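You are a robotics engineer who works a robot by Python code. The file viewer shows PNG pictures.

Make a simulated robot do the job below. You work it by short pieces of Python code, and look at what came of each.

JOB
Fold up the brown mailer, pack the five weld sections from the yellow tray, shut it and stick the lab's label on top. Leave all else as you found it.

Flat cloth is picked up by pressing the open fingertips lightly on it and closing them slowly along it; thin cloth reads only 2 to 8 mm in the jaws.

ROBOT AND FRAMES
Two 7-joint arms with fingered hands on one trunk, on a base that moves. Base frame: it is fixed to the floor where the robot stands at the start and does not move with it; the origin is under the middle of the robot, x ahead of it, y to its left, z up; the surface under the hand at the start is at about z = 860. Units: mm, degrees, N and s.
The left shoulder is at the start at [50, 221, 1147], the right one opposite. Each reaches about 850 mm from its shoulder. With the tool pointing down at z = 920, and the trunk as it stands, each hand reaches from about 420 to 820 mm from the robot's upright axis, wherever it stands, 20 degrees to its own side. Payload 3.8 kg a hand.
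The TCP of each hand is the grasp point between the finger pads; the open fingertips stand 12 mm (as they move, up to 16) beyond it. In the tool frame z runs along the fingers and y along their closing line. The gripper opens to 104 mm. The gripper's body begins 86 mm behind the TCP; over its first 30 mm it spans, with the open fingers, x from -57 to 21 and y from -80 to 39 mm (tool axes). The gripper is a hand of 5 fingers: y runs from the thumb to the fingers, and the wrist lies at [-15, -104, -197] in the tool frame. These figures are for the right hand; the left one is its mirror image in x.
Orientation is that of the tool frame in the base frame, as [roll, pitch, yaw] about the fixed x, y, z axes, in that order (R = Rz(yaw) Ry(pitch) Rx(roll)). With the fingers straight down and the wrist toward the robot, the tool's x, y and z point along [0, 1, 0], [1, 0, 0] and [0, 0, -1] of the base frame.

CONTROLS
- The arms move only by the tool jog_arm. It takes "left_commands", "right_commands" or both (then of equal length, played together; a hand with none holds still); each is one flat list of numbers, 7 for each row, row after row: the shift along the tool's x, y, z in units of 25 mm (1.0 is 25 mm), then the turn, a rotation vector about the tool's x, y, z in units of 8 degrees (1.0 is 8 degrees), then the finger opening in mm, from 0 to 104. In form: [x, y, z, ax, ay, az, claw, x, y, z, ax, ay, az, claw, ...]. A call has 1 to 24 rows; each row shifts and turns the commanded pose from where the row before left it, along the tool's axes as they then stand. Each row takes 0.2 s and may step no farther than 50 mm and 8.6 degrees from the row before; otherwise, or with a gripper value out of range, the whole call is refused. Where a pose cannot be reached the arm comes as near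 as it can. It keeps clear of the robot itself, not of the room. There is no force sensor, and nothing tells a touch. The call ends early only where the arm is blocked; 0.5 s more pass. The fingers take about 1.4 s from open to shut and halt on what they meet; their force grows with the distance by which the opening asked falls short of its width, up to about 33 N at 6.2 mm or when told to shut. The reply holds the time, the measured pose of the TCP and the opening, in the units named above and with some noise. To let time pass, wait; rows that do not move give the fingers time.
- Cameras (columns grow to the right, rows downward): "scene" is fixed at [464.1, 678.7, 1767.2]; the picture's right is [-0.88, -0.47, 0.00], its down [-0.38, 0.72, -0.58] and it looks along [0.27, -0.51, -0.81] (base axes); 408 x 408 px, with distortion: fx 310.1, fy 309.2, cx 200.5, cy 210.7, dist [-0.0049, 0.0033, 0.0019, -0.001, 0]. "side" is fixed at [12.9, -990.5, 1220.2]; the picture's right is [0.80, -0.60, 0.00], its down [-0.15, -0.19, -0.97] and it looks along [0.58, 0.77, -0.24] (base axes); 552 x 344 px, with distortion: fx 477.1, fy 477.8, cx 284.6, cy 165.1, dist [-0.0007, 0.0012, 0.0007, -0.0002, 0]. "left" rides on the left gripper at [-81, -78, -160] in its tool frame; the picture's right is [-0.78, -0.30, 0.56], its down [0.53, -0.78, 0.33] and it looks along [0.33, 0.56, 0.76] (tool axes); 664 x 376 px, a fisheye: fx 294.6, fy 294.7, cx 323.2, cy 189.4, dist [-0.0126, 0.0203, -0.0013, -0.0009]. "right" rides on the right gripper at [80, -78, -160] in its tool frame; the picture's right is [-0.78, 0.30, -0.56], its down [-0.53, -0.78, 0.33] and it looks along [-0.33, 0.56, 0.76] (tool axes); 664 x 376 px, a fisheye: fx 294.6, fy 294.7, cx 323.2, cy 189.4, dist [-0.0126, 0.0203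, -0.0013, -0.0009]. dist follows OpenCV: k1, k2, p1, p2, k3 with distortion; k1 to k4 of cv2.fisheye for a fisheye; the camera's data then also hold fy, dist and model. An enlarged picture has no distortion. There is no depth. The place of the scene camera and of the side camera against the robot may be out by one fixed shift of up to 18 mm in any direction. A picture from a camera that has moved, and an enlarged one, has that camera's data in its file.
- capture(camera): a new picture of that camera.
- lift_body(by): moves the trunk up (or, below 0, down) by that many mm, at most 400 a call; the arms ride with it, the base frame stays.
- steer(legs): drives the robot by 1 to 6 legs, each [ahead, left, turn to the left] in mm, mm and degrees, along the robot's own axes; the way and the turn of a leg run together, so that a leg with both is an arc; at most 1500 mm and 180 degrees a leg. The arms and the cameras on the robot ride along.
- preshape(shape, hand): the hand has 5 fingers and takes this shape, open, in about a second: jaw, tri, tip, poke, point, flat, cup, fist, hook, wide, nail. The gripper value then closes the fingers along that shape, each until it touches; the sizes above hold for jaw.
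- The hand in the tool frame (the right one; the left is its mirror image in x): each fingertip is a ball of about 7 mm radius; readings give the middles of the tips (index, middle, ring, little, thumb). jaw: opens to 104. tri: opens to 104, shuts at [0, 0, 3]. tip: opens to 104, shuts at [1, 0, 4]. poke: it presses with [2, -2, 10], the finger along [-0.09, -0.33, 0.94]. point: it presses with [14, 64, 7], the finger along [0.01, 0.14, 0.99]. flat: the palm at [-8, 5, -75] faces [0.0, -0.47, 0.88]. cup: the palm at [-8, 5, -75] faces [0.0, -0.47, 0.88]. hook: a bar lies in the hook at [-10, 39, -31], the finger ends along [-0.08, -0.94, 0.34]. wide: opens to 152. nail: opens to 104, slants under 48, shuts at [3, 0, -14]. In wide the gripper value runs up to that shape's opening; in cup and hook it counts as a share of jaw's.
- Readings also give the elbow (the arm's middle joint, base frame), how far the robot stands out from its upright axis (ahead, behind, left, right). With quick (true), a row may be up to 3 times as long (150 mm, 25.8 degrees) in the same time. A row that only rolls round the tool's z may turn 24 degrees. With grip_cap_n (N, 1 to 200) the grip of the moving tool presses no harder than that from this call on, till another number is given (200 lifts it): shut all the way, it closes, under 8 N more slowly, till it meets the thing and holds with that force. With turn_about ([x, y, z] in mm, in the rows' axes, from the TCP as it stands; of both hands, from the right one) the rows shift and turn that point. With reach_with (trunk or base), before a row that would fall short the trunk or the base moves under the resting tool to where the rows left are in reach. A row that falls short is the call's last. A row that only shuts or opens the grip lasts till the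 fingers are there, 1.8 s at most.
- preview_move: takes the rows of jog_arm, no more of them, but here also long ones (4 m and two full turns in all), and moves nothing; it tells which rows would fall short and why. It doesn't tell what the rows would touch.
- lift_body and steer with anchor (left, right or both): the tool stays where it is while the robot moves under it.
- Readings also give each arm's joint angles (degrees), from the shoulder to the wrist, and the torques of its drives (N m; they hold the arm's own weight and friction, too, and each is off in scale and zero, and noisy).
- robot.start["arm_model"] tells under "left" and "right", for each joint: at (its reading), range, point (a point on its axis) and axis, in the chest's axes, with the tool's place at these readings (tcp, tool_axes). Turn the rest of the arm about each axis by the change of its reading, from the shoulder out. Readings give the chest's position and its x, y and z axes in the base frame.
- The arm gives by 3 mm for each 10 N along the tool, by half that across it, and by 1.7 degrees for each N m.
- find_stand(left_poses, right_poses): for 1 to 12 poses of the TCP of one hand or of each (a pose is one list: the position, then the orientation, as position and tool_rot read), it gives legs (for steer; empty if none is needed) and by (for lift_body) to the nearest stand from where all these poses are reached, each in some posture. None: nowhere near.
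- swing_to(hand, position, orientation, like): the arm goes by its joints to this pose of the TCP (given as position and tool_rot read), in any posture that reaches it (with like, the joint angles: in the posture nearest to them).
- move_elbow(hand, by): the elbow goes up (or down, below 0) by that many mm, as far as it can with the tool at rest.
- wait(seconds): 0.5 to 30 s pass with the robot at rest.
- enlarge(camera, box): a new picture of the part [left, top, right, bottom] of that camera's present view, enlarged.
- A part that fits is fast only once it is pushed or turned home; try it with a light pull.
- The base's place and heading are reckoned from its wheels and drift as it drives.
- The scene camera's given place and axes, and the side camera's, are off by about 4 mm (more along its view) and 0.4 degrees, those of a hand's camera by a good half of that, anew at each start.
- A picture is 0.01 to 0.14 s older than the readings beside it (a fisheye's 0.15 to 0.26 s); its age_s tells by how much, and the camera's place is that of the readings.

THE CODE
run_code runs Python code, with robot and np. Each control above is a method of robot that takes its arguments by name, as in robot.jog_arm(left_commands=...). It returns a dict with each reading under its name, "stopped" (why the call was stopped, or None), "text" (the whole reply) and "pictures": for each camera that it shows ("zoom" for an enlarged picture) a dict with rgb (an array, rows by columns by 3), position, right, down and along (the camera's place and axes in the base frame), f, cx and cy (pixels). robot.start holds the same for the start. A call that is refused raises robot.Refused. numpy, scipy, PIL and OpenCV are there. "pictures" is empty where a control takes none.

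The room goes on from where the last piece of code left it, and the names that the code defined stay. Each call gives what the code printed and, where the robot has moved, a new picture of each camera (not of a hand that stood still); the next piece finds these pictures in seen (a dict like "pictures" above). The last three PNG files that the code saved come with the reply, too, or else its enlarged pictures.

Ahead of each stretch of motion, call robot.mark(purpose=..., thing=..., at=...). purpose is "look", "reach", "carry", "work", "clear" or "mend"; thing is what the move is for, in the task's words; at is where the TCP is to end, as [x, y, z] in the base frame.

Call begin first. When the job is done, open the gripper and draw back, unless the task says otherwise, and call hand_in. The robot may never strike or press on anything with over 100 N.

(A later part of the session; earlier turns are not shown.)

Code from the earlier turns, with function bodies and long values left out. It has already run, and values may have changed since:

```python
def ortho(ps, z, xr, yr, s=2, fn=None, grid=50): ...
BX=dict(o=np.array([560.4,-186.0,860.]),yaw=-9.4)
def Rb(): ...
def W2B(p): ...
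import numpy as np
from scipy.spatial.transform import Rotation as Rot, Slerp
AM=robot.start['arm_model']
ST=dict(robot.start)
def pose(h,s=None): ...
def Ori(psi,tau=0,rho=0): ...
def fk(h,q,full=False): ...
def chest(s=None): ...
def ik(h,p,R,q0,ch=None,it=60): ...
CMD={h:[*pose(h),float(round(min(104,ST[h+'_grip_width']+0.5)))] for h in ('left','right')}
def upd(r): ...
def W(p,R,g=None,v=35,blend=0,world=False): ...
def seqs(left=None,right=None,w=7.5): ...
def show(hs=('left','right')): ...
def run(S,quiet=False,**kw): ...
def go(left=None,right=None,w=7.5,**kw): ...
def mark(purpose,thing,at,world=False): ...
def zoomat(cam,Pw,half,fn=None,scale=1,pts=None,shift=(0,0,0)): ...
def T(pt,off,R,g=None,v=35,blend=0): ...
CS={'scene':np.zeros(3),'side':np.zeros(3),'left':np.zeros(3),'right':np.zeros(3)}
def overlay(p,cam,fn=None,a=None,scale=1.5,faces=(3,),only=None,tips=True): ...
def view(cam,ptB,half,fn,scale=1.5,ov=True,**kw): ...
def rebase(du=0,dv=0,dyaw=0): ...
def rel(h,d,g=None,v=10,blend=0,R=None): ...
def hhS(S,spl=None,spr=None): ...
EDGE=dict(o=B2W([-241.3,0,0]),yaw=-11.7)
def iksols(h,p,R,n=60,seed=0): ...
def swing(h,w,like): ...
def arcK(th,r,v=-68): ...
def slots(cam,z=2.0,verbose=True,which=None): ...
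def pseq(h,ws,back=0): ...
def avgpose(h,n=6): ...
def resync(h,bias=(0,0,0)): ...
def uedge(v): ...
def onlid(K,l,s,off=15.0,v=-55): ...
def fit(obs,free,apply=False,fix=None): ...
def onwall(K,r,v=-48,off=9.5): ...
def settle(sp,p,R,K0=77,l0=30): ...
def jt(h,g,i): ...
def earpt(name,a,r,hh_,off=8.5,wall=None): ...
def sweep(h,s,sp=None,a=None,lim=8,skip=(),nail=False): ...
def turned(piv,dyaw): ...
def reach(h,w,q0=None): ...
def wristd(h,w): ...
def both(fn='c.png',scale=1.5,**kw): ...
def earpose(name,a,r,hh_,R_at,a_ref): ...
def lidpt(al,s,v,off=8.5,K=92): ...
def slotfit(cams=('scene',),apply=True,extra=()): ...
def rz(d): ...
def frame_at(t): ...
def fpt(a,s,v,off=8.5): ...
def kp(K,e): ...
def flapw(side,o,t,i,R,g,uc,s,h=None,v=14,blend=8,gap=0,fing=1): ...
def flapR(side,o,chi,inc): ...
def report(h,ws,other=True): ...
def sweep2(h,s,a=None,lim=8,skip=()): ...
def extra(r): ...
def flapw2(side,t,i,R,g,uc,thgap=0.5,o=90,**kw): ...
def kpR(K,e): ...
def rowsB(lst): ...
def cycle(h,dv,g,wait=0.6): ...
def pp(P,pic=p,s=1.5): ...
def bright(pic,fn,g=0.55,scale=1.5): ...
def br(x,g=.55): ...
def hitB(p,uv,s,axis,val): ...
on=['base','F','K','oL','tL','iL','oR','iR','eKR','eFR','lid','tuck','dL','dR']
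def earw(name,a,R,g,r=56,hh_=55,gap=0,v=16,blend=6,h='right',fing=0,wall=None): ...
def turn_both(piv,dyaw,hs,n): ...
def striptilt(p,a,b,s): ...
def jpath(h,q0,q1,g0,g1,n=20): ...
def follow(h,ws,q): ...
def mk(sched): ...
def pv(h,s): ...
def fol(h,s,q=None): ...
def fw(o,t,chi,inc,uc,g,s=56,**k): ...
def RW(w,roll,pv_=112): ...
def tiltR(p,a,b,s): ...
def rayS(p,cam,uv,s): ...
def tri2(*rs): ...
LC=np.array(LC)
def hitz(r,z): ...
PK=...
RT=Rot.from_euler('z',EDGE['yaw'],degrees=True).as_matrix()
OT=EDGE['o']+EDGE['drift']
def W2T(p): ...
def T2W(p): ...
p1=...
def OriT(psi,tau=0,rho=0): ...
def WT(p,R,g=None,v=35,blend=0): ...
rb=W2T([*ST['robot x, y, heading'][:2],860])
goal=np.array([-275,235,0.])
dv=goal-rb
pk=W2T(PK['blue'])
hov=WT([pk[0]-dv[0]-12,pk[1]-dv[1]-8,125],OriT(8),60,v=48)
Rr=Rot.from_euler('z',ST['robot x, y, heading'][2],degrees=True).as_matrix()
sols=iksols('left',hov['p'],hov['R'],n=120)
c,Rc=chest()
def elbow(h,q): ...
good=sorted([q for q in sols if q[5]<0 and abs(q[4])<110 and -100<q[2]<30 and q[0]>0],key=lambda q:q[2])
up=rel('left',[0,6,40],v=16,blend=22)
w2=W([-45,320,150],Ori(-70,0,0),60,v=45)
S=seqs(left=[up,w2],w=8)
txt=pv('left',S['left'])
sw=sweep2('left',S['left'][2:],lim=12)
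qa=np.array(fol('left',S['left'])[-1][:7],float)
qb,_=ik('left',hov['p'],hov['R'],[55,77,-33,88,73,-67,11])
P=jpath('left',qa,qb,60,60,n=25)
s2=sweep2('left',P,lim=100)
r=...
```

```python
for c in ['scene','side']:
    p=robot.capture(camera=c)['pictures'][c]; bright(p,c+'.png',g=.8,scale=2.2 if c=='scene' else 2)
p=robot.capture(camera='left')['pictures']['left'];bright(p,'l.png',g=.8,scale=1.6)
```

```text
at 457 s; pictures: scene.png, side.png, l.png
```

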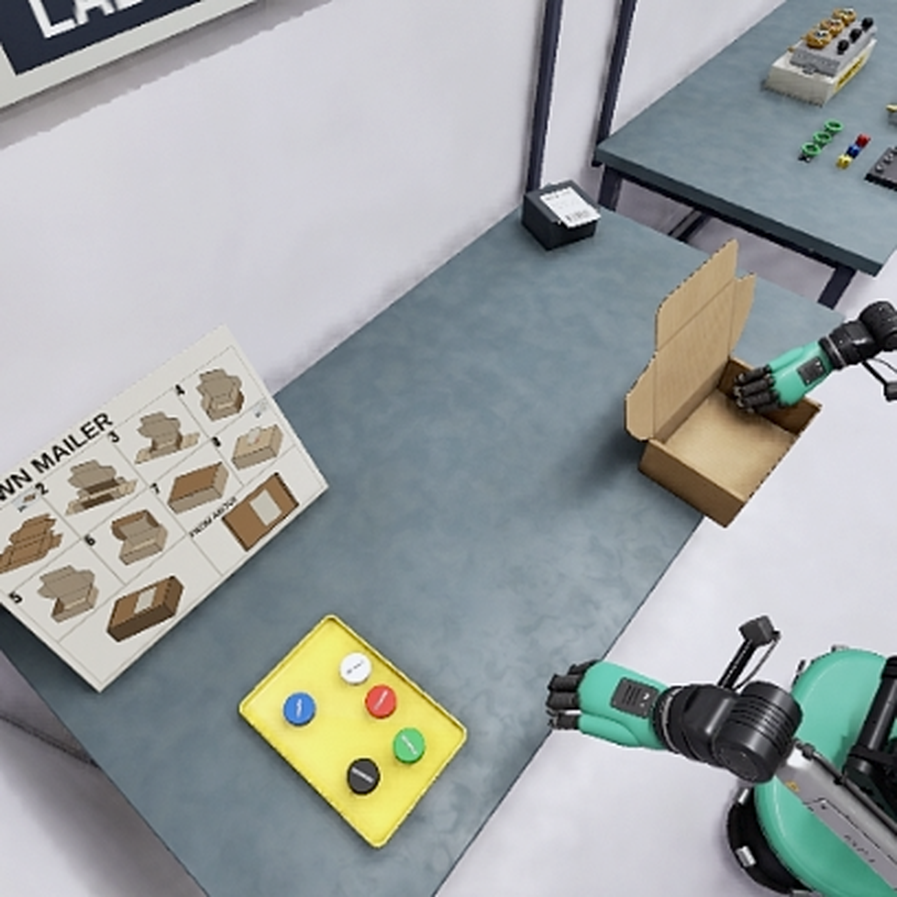

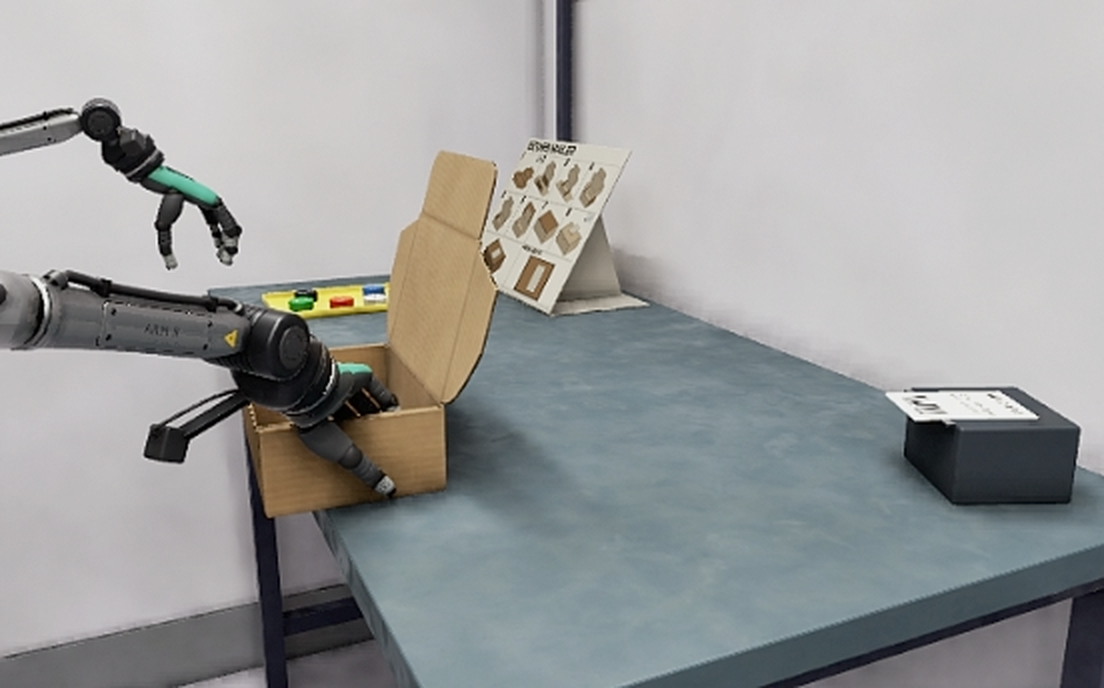

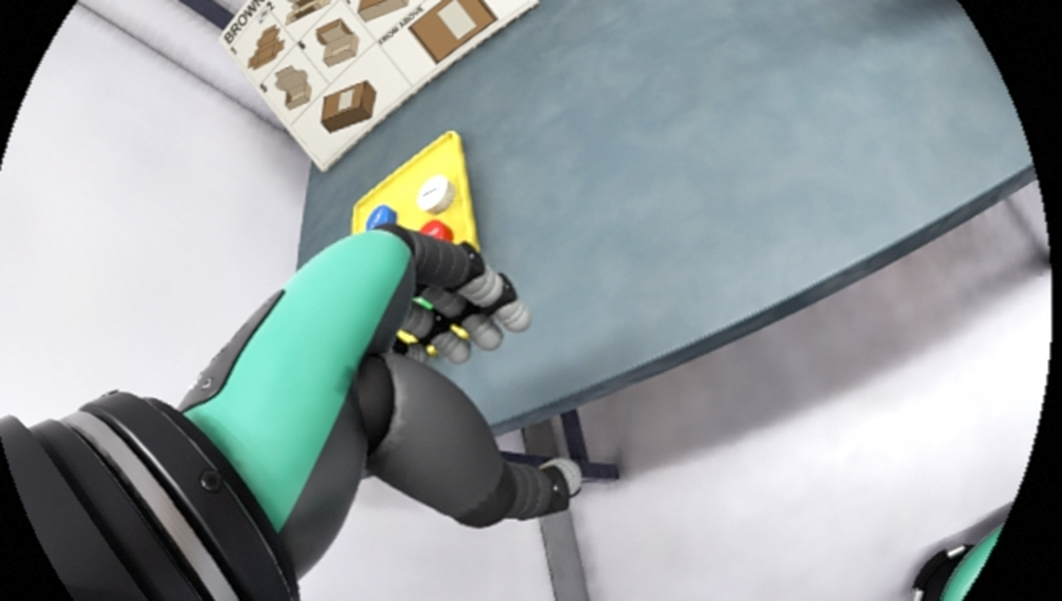

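```python
print(W2B(CMD['right'][0]),W2B(avgpose('right')[0]),CMD['right'][2])
mark('carry','brown mailer',[21,-120.2,25])
r=run(seqs(right=[rel('right',[0,0,10],v=6)]));extra(r)
r=run({'right':[tuple(CMD['right'])]*2+seqs(right=[rel('right',[0,0,6],v=3)])['right']},grip_cap_n=25);extra(r)
view('side',[0,-60,40],75,'a.png',only=on);view('scene',[0,0,60],60,'b.png',only=on)
```

```text
Traceback (most recent call last):
  File "code213", line 1, in <module>
    print(W2B(CMD['right'][0]),W2B(avgpose('right')[0]),CMD['right'][2])
                                   ~~~~~~~^^^^^^^^^
  File "code40", line 4, in avgpose
    r=robot.capture(camera='side');P.append(r[h+'_position']);Q.append(r[h+'_tool_rot'])
                                            ~^^^^^^^^^^^^^^^
KeyError: 'right_position'
at 457 s; pictures: none, as the robot has not moved
```

```python
print(W2B(CMD['right'][0]),CMD['right'][2])
mark('carry','brown mailer',[21,-120.2,25])
r=run(seqs(right=[rel('right',[0,0,10],v=6)]));extra(r)
r=run({'right':[tuple(CMD['right'])]*2+seqs(right=[rel('right',[0,0,6],v=3)])['right']},grip_cap_n=25);extra(r)
view('side',[0,-60,40],75,'a.png',only=on);view('scene',[0,0,60],60,'b.png',only=on)
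```

```text
[  21.  -120.2    8.5] 0.0
t 457.4
right tcpB [  21.9 -118.    19.1] err [0.9 2.2 0.6] rot 0.3 g 7.5 q [101, 51, -110, 95, 95, -22, -56]
   tips [[20.0, -107.8, 12.7], [32.6, -109.4, 22.2], [43.4, -106.0, 35.5], [48.5, -109.4, 53.3], [23.2, -129.0, 16.2]]
t 459.3
right tcpB [  21.6 -119.2   26.3] err [0.6 1.  1.8] rot 0.1 g 5.0 q [102, 51, -110, 95, 94, -23, -55]
   tips [[19.3, -110.3, 21.5], [32.3, -110.6, 29.4], [43.1, -110.2, 42.7], [48.1, -112.8, 60.9], [23.0, -127.4, 24.5]]
at 459 s; pictures: scene, right, side, a.png, b.png
```

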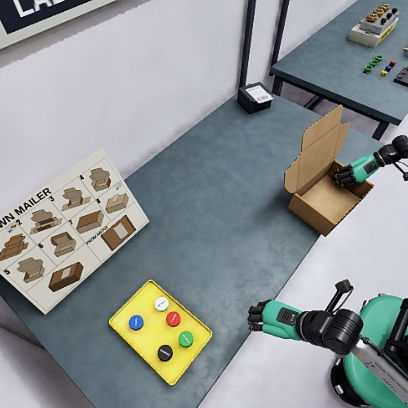

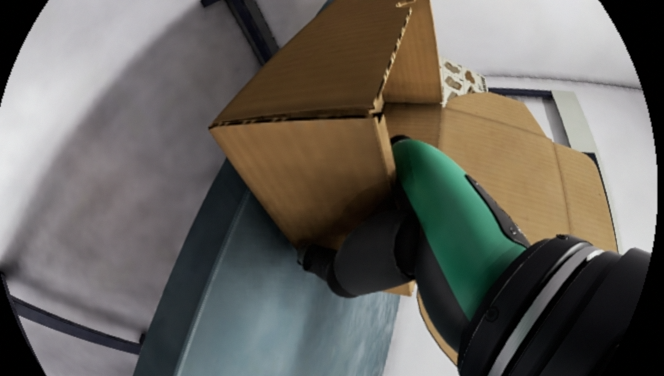

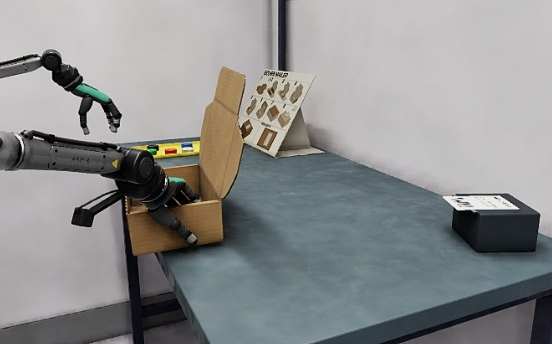

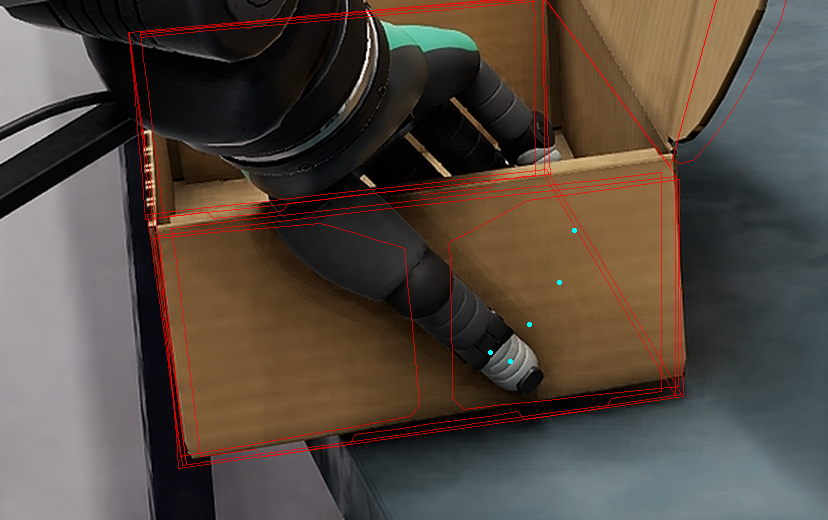

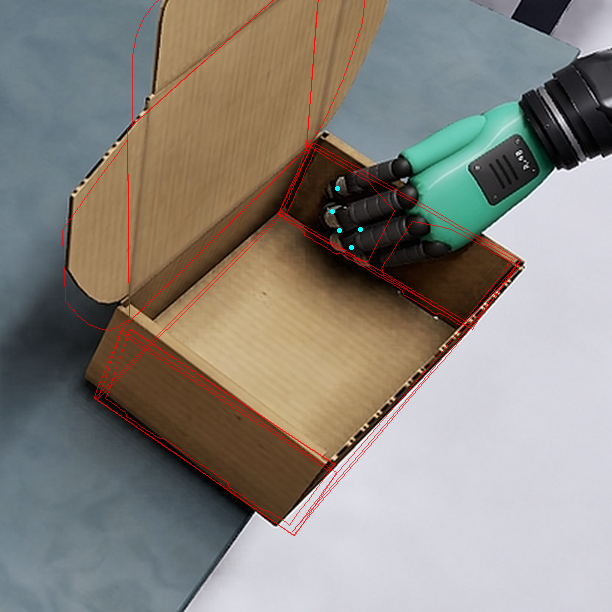

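```python
def odo(s=None):
    x,y,hd=(s or ST)['robot x, y, heading'];return np.array([x,y,0.]),Rot.from_euler('z',hd,degrees=True).as_matrix(),hd
def drive(legs,anchor=None):
    p0,R0,h0=odo()
    r=upd(robot.steer(legs=legs,anchor=anchor) if anchor else robot.steer(legs=legs))
    if r['stopped']: print('STOPPED',r['stopped'])
    extra(r);p1,R1,h1=odo();D=R1@R0.T
    for h in('left','right'):
        if anchor in(h,'both'): continue
        CMD[h][0]=p1+D@(CMD[h][0]-p0);CMD[h][1]=D@CMD[h][1]
    print('odo',ST['robot x, y, heading'],'table',W2T(p1).round(1),'t',ST['t'])
    return (p0,p1,D,h1-h0)
p0,R0,h0=odo();tot=R0@np.array([297.6,194.6,0]);print(W2T(p0),W2T(p0+tot),W2T(CMD['left'][0]+tot),W2T(BX['o']+tot-R0@np.array([65,0,0])))
mark('carry','brown mailer',CMD['right'][0]+tot-R0@np.array([65,0,0]),world=True)
m=drive([[65,0,0]],anchor='right');show()
```

```text
[-568.14216902   33.73785551 -860.        ] [-275.0337236   235.03951775 -860.        ] [256.17642939 750.15516425 125.        ] [269.44404403 222.8244753    0.        ]
odo [-159.1, -13.3, -9.9] table [-505.    31.2 -860. ] t 461.4
left tcpB [-59.  525.3 124.9] err [ 6.8  1.1 -0.1] rot 0.3 g 58.9 q [54, 78, -33, 88, 74, -67, 12]
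   tips [[-21.4, 528.1, 121.4], [-25.4, 544.3, 121.2], [-28.5, 560.7, 124.6], [-30.3, 574.5, 136.8], [-96.1, 516.8, 122.6]]
right tcpB [  17.7 -119.7   25.7] err [-3.3  0.5  1.2] rot 0.1 g 4.9 q [103, 61, -112, 112, 75, -24, -37]
   tips [[13.4, -109.6, 18.5], [28.4, -111.1, 28.8], [39.1, -110.7, 42.1], [44.4, -112.2, 59.9], [19.3, -129.9, 24.4]]
at 461 s; pictures: scene, left, side
```

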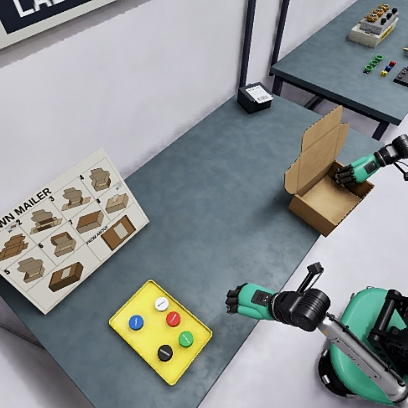

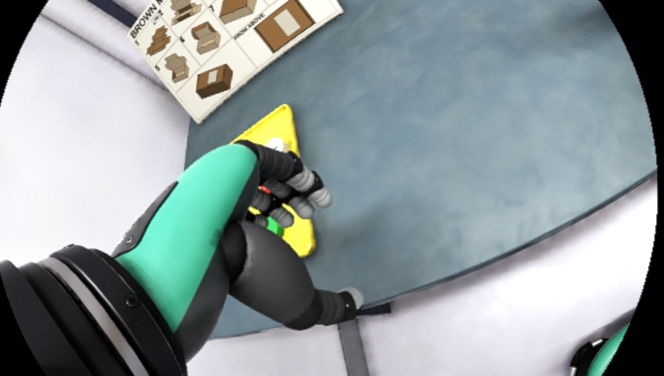

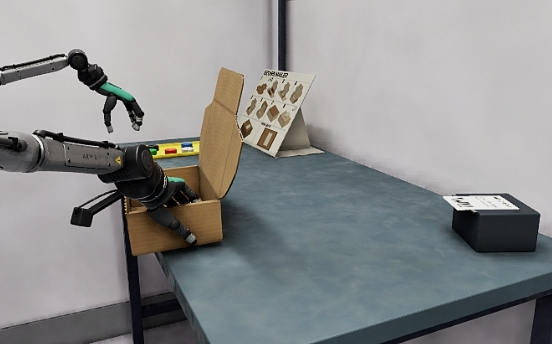

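```python
p0,R0,h0=odo();d=R0.T@(T2W([-275,235,-860])-p0);print(d)
pr0=pose('right');pl0=pose('left')
m=drive([[float(d[0]),float(d[1]),0]]);show()
p0,p1,D,dh=m
BXold=dict(BX);BX['o']=p1+D@(BX['o']-p0);BX['yaw']+=dh;print(BX,W2T(BX['o']))
show()
view('side',[0,0,100],90,'a.png',only=on);view('scene',[0,0,80],75,'b.png',only=on)
```

```text
[236.30160086 196.48793457   0.        ]
odo [102.9, 140.5, -10.5] table [-279.6  234.9 -860. ] t 464.1
left tcpB [148.6 741.3 124.4] err [ 1.9 -0.5 -0.6] rot 0.2 g 58.9 q [54, 78, -33, 88, 74, -67, 12]
   tips [[186.2, 743.9, 120.9], [182.3, 760.1, 120.7], [179.5, 776.5, 124.1], [177.7, 790.4, 136.3], [111.4, 733.2, 122.1]]
right tcpB [223.   97.2  25.4] err [-3.7  0.6  0.9] rot 0.3 g 5.3 q [103, 61, -112, 112, 75, -24, -36]
   tips [[221.4, 105.3, 20.2], [233.8, 105.7, 28.5], [245.5, 106.9, 42.6], [250.3, 105.1, 59.7], [225.2, 87.9, 24.9]]
{'o': array([634.94676437,  16.11353444, 860.        ]), 'yaw': np.float64(-17.324229142911776)} [266.57084816 221.0116073    0.        ]
left tcpB [-63.9 523.7 124.4] err [ 1.9 -0.5 -0.6] rot 0.2 g 58.9 q [54, 78, -33, 88, 74, -67, 12]
   tips [[-26.4, 526.6, 120.9], [-30.4, 542.8, 120.7], [-33.5, 559.2, 124.1], [-35.3, 573.1, 136.3], [-101.0, 515.2, 122.1]]
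right tcpB [  17.3 -119.6   25.4] err [-3.7  0.6  0.9] rot 0.3 g 5.3 q [103, 61, -112, 112, 75, -24, -36]
   tips [[15.6, -111.5, 20.2], [27.9, -111.0, 28.5], [39.6, -109.7, 42.6], [44.4, -111.4, 59.7], [19.5, -128.9, 24.9]]
at 464 s; pictures: scene, right, left, side, a.png, b.png
```

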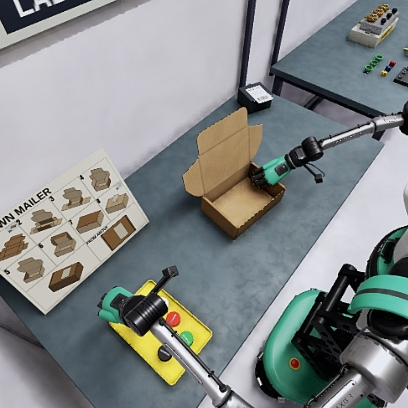

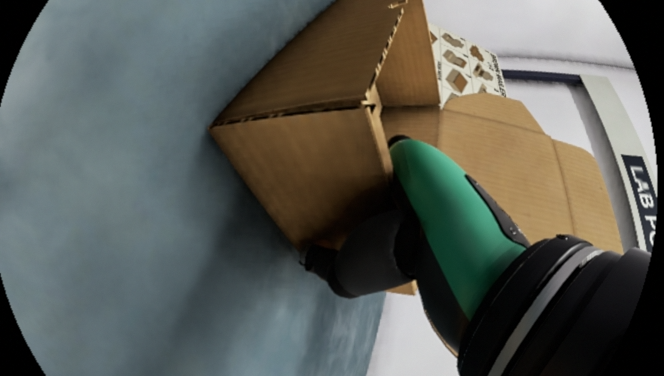

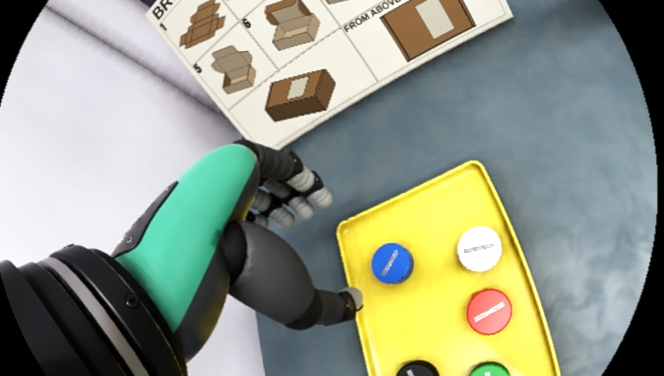

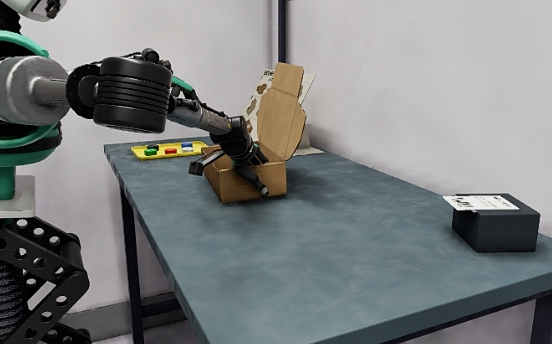

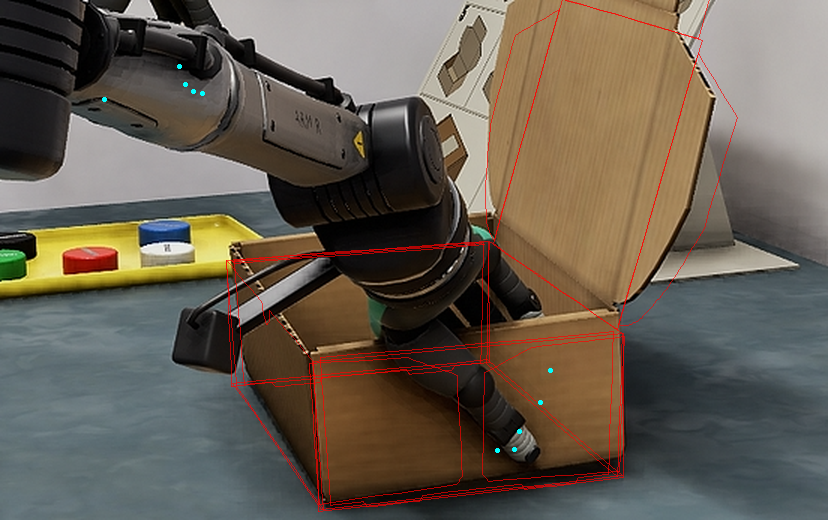

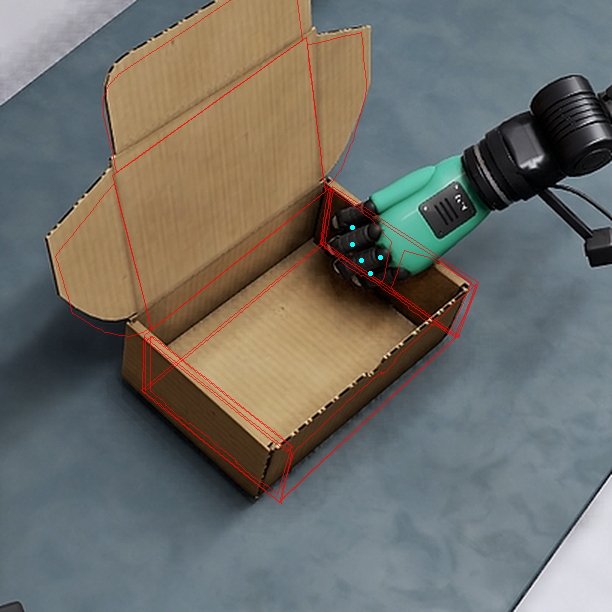

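```python
print(PK)
pl=robot.capture(camera='left')['pictures']['left'];PL0=pl
print(pl['position'],W2T(pl['position']))
c=np.mean([np.array(v)[:2] for v in PK.values()],0)
ortho(pl,880,(c[0]-150,c[0]+150),(c[1]-150,c[1]+150),s=3,fn='a.png',grid=20)
ps=zoomat('scene',[*c,880],50)
ortho(ps,880,(c[0]-150,c[0]+150),(c[1]-150,c[1]+150),s=3,fn='b.png',grid=20)
view('scene',W2B(pose('right')[0])+[0,0,20],25,'c.png',only=['none'])
```

```text
{'blue': array([745.46988448, 541.7256311 , 880.        ]), 'white': array([709.90314215, 464.43598092, 880.        ]), 'red': array([657.84811004, 485.18972455, 880.        ]), 'green': array([599.95818366, 515.19042906, 880.        ]), 'black': array([632.20847918, 571.54314937, 880.        ])}
[ 649.1  461.2 1144.1] [190.17213879 659.72052346 284.1       ]
at 464 s; pictures: a.png, b.png, c.png
```

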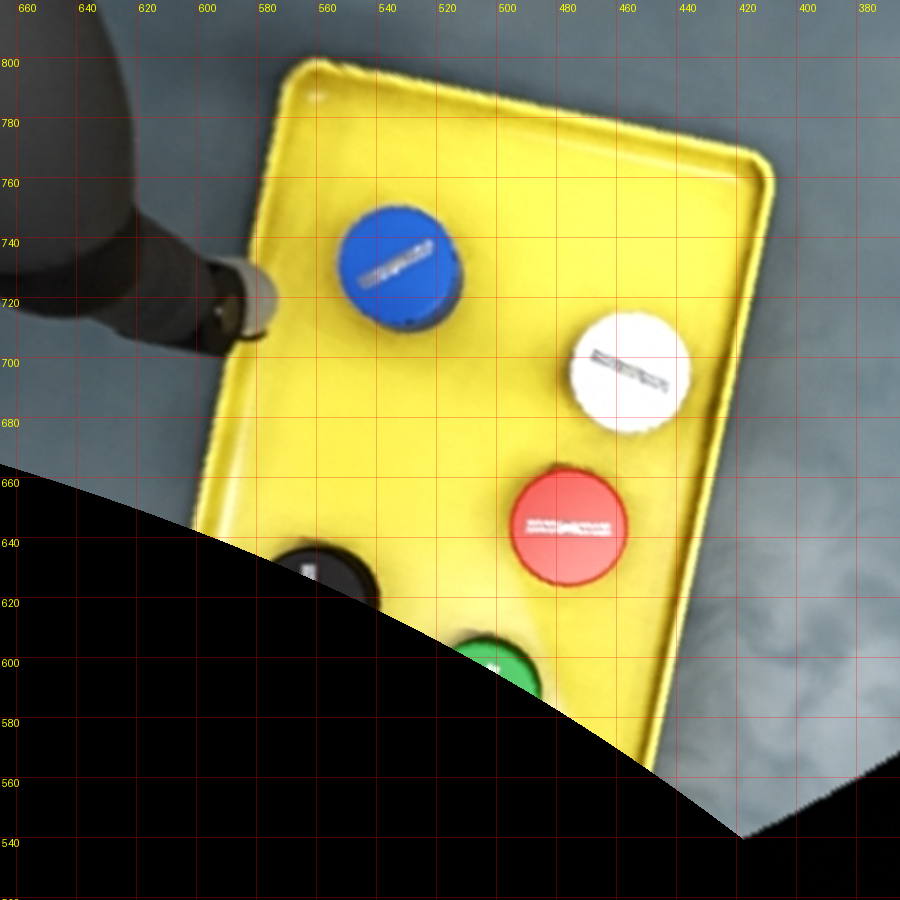

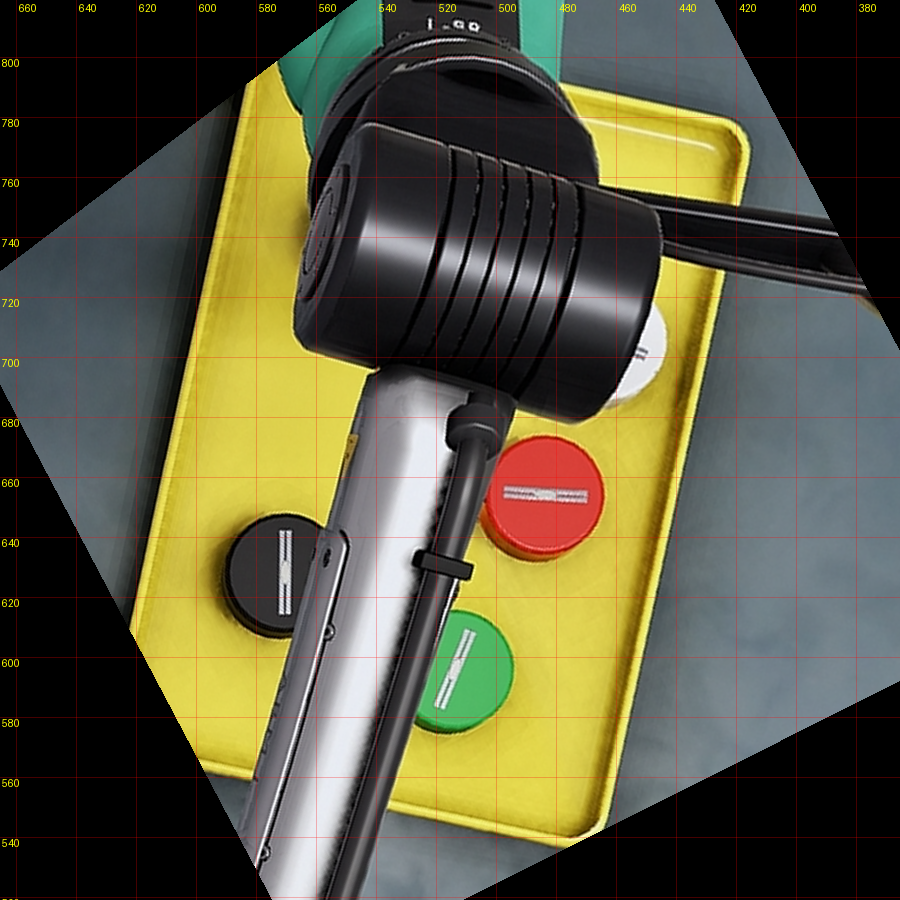

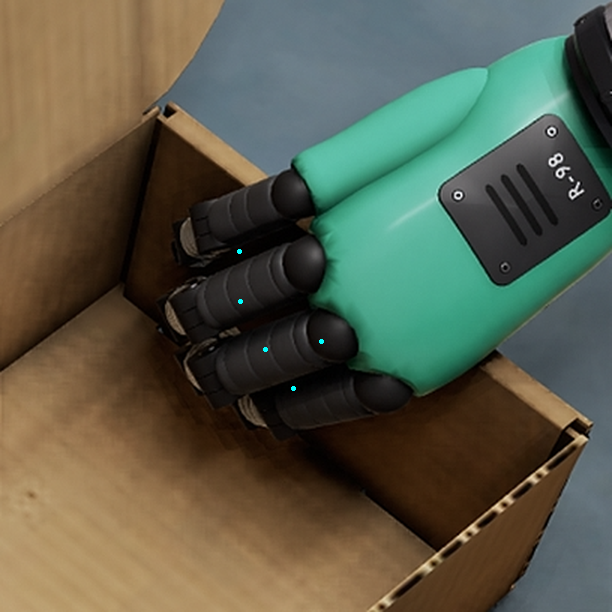

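```python
DRIFT=np.array([14.5,9,0]);CS0={k:v.copy() for k,v in CS.items()}
for c in('scene','side'): CS[c]=CS0[c]+DRIFT
OT=OT-DRIFT;EDGE['drift']=-DRIFT
PK={k:v-DRIFT for k,v in PK.items()};LC0=np.array(LC);LC=LC0-DRIFT[:LC0.shape[1]]
print(LC)
view('scene',W2B(pose('right')[0])+[0,0,20],25,'c.png',only=['none'])
view('side',W2B(pose('right')[0])+[0,0,20],40,'a.png',only=['none'])
view('scene',[0,0,60],55,'b.png',only=on)
print(ST['right_fingertips'])
```

```text
[[ 773.2546132  -485.08138887  936.29204571]
 [ 729.07852876 -547.5313871   936.26075412]
 [ 821.61112492 -612.28994482  937.86500167]
 [ 866.20276858 -550.47513466  937.94443435]]
[[4.4, 8.1, 3.2], [-10.5, 8.6, 3.8], [-28.2, 9.8, -0.7], [-42.2, 8.0, -11.7], [-1.5, -9.3, 1.7]]
at 464 s; pictures: c.png, a.png, b.png
```

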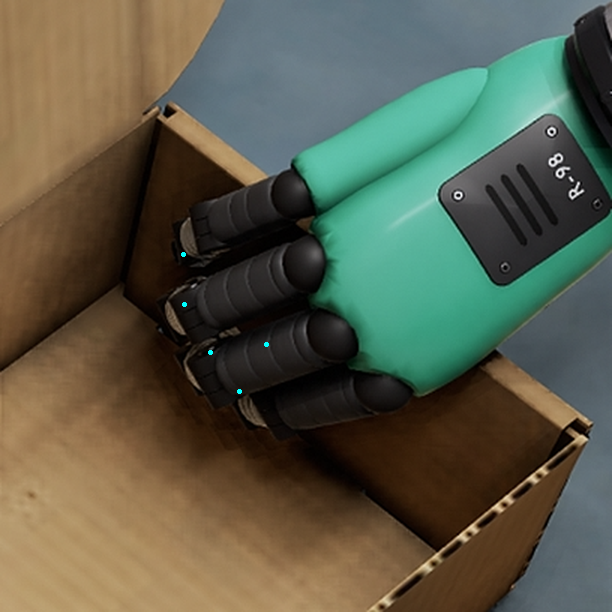

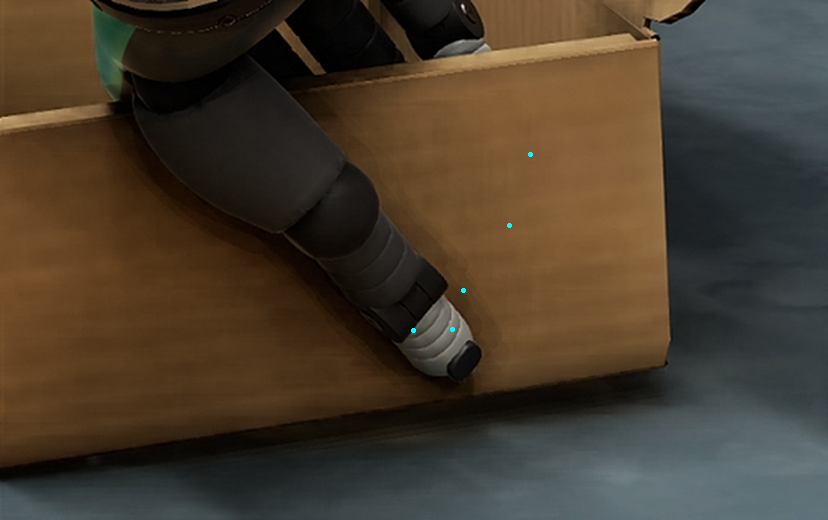

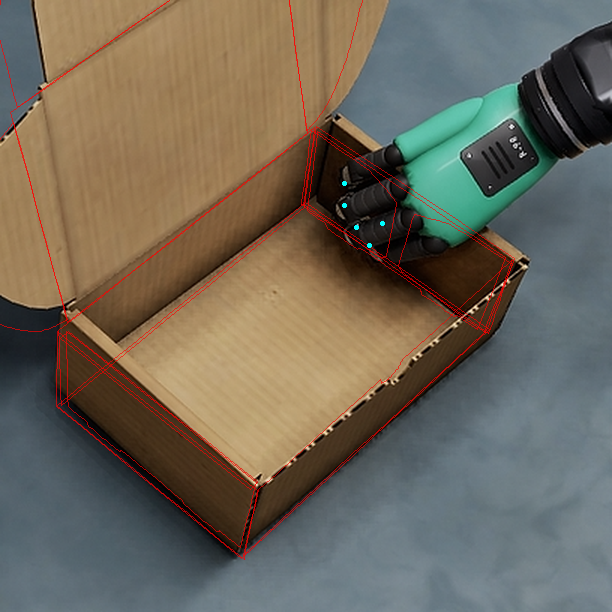

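```python
resync('right');p=W2B(CMD['right'][0]);print(p)
mark('carry','brown mailer',p+[0,0,-5.5])
r=run(seqs(right=[rel('right',[0,0,-5.5],v=3)]),quiet=True)
mark('clear','brown mailer',p+[0,0,2])
r=run({'right':[(CMD['right'][0],CMD['right'][1],28.),(CMD['right'][0]+[0,0,4],CMD['right'][1],28.),(CMD['right'][0]+[0,0,8],CMD['right'][1],28.)]});extra(r)
pa=view('side',[0,-60,40],65,'a.png',only=on);pb=view('scene',[0,0,60],55,'b.png',only=on)
```

```text
resync right [-3.7  0.6  0.9] 0.28 None
[  17.25084601 -119.60236786   25.4       ]
t 466.9
right tcpB [  17.9 -117.8   28.3] err [0.6 1.8 0.4] rot 0.1 g 27.6 q [103, 61, -112, 112, 75, -24, -37]
   tips [[15.8, -96.7, 20.7], [29.3, -96.6, 30.9], [41.3, -96.9, 44.5], [45.2, -93.8, 63.6], [19.3, -140.2, 26.5]]
at 467 s; pictures: scene, right, side, a.png, b.png
```

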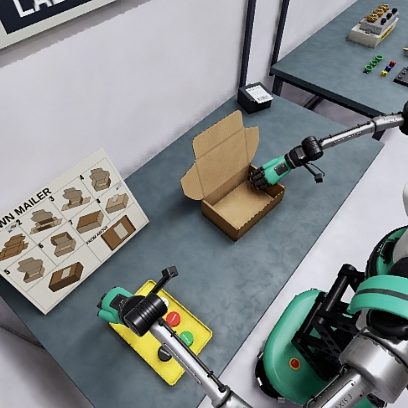

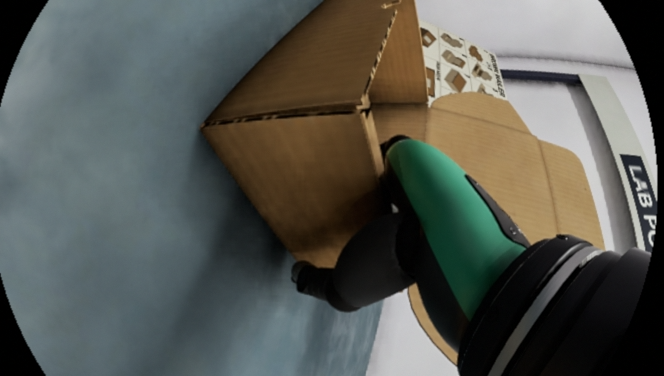

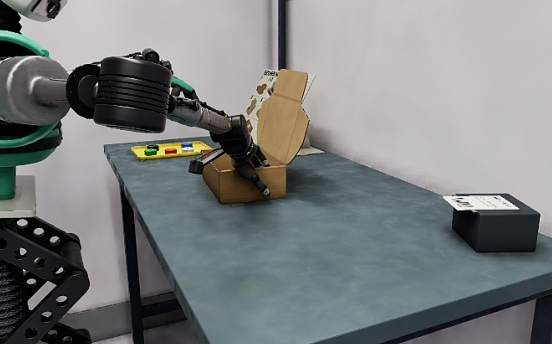

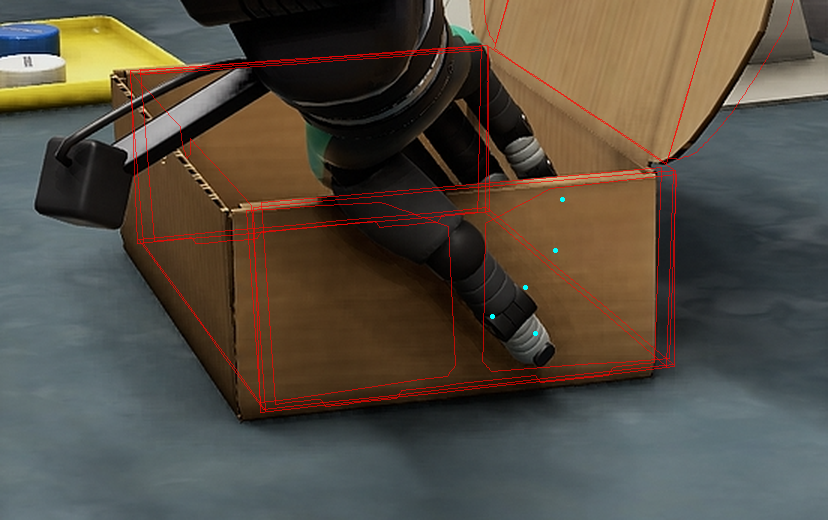

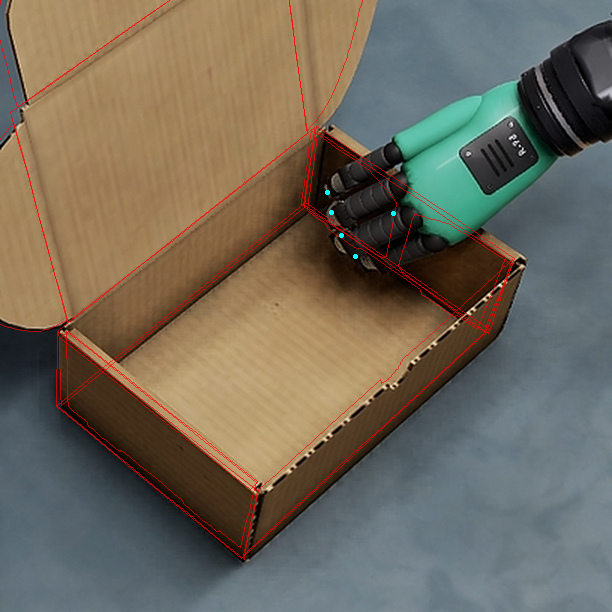

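```python
obs=[(pa,'side',(233,213),1.5,'oR',(-80.5,-201.2,0)),(pa,'side',(655,178),1.5,'oR',(80.5,-201.2,0)),(pa,'side',(241,416),1.5,'oR',(-80.5,-123.8,0)),(pa,'side',(652,374),1.5,'oR',(80.5,-123.8,0))]
obs2=[(pb,'scene',(243,558),1.5,'oL',(-80.5,123.8,0)),(pb,'scene',(57,404),1.5,'oL',(80.5,123.8,0)),(pb,'scene',(253,492),1.5,'oL',(-80.5,201.2,0)),(pb,'scene',(59,333),1.5,'oL',(80.5,201.2,0)),(pb,'scene',(527,259),1.5,'oR',(-80.5,-201.2,0)),(pb,'scene',(333,127),1.5,'oR',(80.5,-201.2,0))]
fit(obs,['du','dv','dyaw']);fit(obs2,['du','dv','dyaw']);fit(obs+obs2,['du','dv','dyaw'],apply=True)
pr=robot.capture(camera='right')['pictures']['right'];overlay(pr,'right','c.png',only=on)
overlay(pa,'side','a.png',only=on);overlay(pb,'scene','b.png',only=on);show()
```

```text
{'du': -10.1, 'dv': -1.2, 'dyaw': 0.5} res px [-2, 0, 1, -4, -2, 3, 4, -2]
{'du': -3.0, 'dv': -2.9, 'dyaw': -1.4} res px [-1, 3, 2, -1, 2, 1, 1, -3, -1, 1, -1, -2]
{'du': -4.7, 'dv': -2.0, 'dyaw': -1.8} res px [-2, -2, 5, -1, -3, 1, 8, 1, -2, 6, 2, 0, 1, 3, 1, -2, 1, 5, 1, 0]
{'o': array([629.86442286,  15.60382391, 860.        ]), 'yaw': np.float64(-19.124229142911776)}
left tcpB [-74.  525.4 124.3] err [ 3.6  1.4 -0.7] rot 0.2 g 58.9 q [54, 78, -33, 88, 74, -67, 12]
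   tips [[-36.5, 529.5, 120.7], [-41.1, 545.5, 120.5], [-44.6, 561.8, 123.9], [-46.9, 575.6, 136.2], [-110.8, 515.7, 122.1]]
right tcpB [  26.2 -115.1   28.3] err [0.5 1.8 0.4] rot 0.1 g 27.6 q [103, 61, -112, 112, 75, -24, -37]
   tips [[23.5, -94.0, 20.7], [37.0, -93.5, 30.9], [48.9, -93.4, 44.5], [52.8, -90.2, 63.6], [28.3, -137.4, 26.5]]
at 467 s; pictures: c.png, a.png, b.png
```

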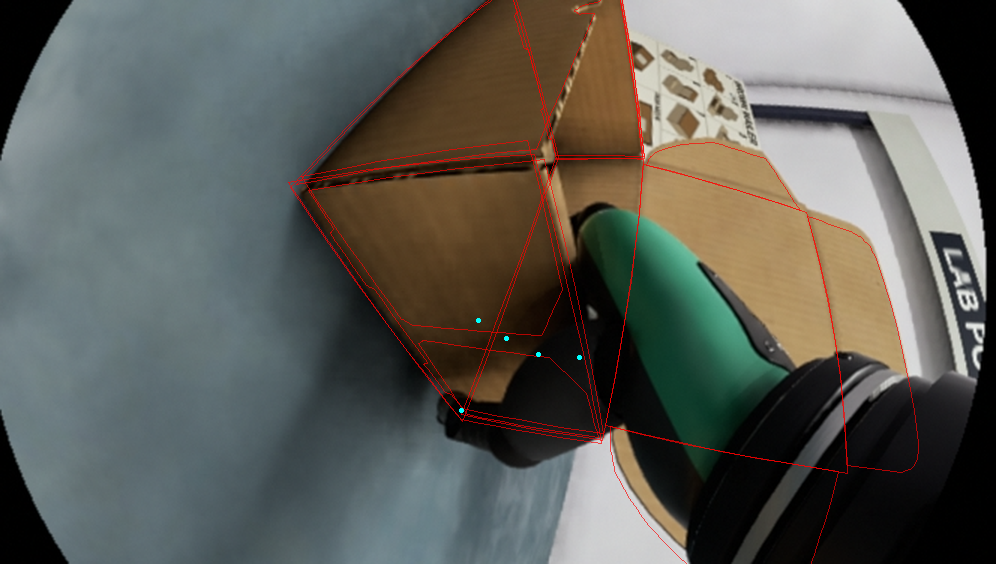

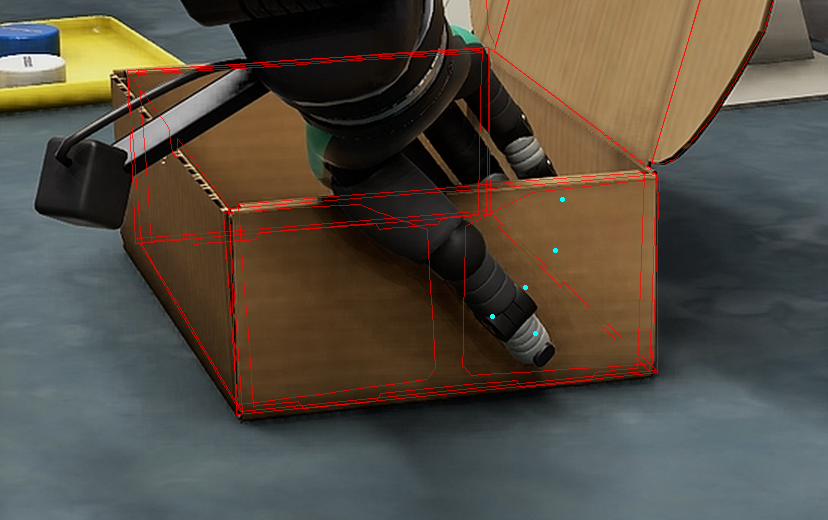

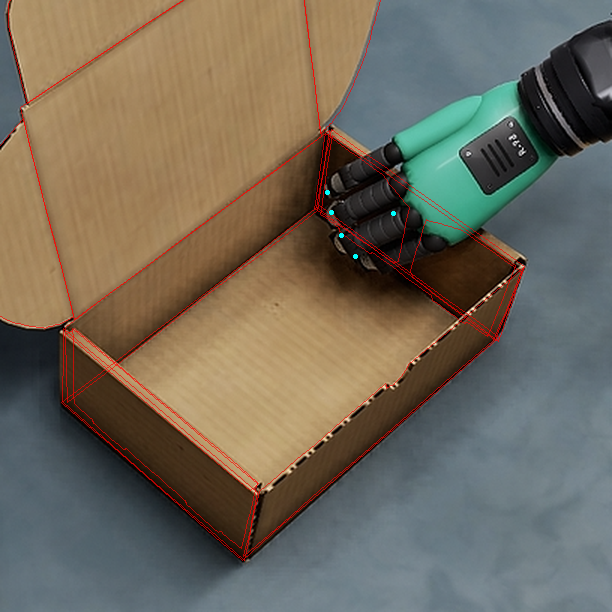

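```python
rebase(1.5,-0.7,0.4);CS['side']=CS['side']+Rb()@np.array([-4,0,0]);show(['right'])
print(np.round(AM['right']['range']).tolist())
for psi,tau,rho in[(90,0,0),(80,0,0),(90,5,0),(90,0,-4)]:
    R=Ori(psi,tau,rho);off=(jt('right',60,0)+jt('right',60,1))/2
    ws=[rel('right',[-12,0,35],g=34,v=25,blend=15),T([-4,-113,104],off+[0,-16,0],Ori(psi,tau,rho-14),50,v=25,blend=12),T([-3,-117,101],off,R,60,v=15)]
    S=seqs(right=ws);print(psi,tau,rho,len(S['right']),pv('right',S['right']),fol('right',S['right'])[-1],sweep2('right',S['right'],lim=6))
```

```text
{'o': array([631.05230632,  14.45103039, 860.        ]), 'yaw': np.float64(-18.724229142911778)}
right tcpB [  23.9 -114.5   28.3] err [0.6 1.8 0.4] rot 0.1 g 27.6 q [103, 61, -112, 112, 75, -24, -37]
   tips [[21.3, -93.4, 20.7], [34.8, -93.0, 30.9], [46.8, -93.1, 44.5], [50.7, -89.9, 63.6], [25.8, -136.9, 26.5]]
[[-66.0, 170.0], [-23.0, 147.0], [-147.0, 147.0], [2.0, 144.0], [-164.0, 164.0], [-115.0, 115.0], [-172.0, 172.0]]
90 0 0 8 every row is in reach [110, 57, -103, 93, 126, -62, -55, 0] {'table': (25.5, 0, 'idx3')}
80 0 0 8 every row is in reach [111, 61, -103, 99, 119, -57, -42, 0] {'table': (26.0, 0, 'idx3')}
90 5 0 8 every row is in reach [108, 59, -103, 93, 130, -60, -60, 0] {'table': (25.5, 0, 'idx3')}
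90 0 -4 7 every row is in reach [111, 59, -104, 96, 123, -59, -55, 0] {'table': (26.4, 0, 'idx3')}
at 467 s; pictures: scene, side
```

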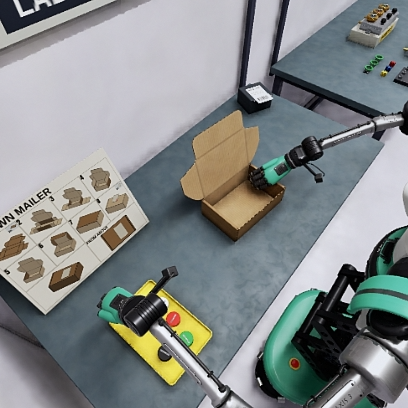

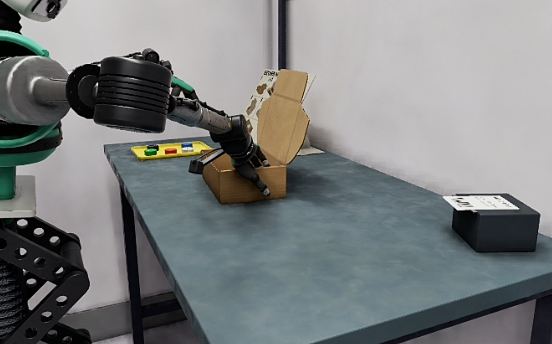

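```python
R=Ori(89,0,0);offR=(jt('right',60,0)+jt('right',60,1))/2
ws=[rel('right',[-12,0,35],g=34,v=25,blend=15),T([-4,-113,104],offR+[0,-16,0],Ori(89,0,-14),50,v=25,blend=12),T([-3,-117,96],offR,R,60,v=12)]
mark('reach','brown mailer right wall',ws[-1]['p'],world=True)
r=go(right=ws,grip_cap_n=200);extra(r)
pa=view('side',[0,-118,80],30,'a.png',only=on,scale=1.5);pb=view('scene',[0,-118,80],26,'b.png',only=on)
pr=view('right',[0,-118,80],110,'c.png',only=on)
```

```text
t 469.0
right tcpB [  -5.1 -150.3   99.9] err [1.1 3.6 0.2] rot 0.4 g 58.9 q [110, 57, -103, 93, 125, -62, -53]
   tips [[-10.0, -113.7, 97.0], [6.6, -113.6, 95.6], [24.4, -114.4, 100.0], [38.5, -110.2, 111.4], [-5.7, -188.6, 96.6]]
at 469 s; pictures: scene, right, side, a.png, b.png, c.png
```

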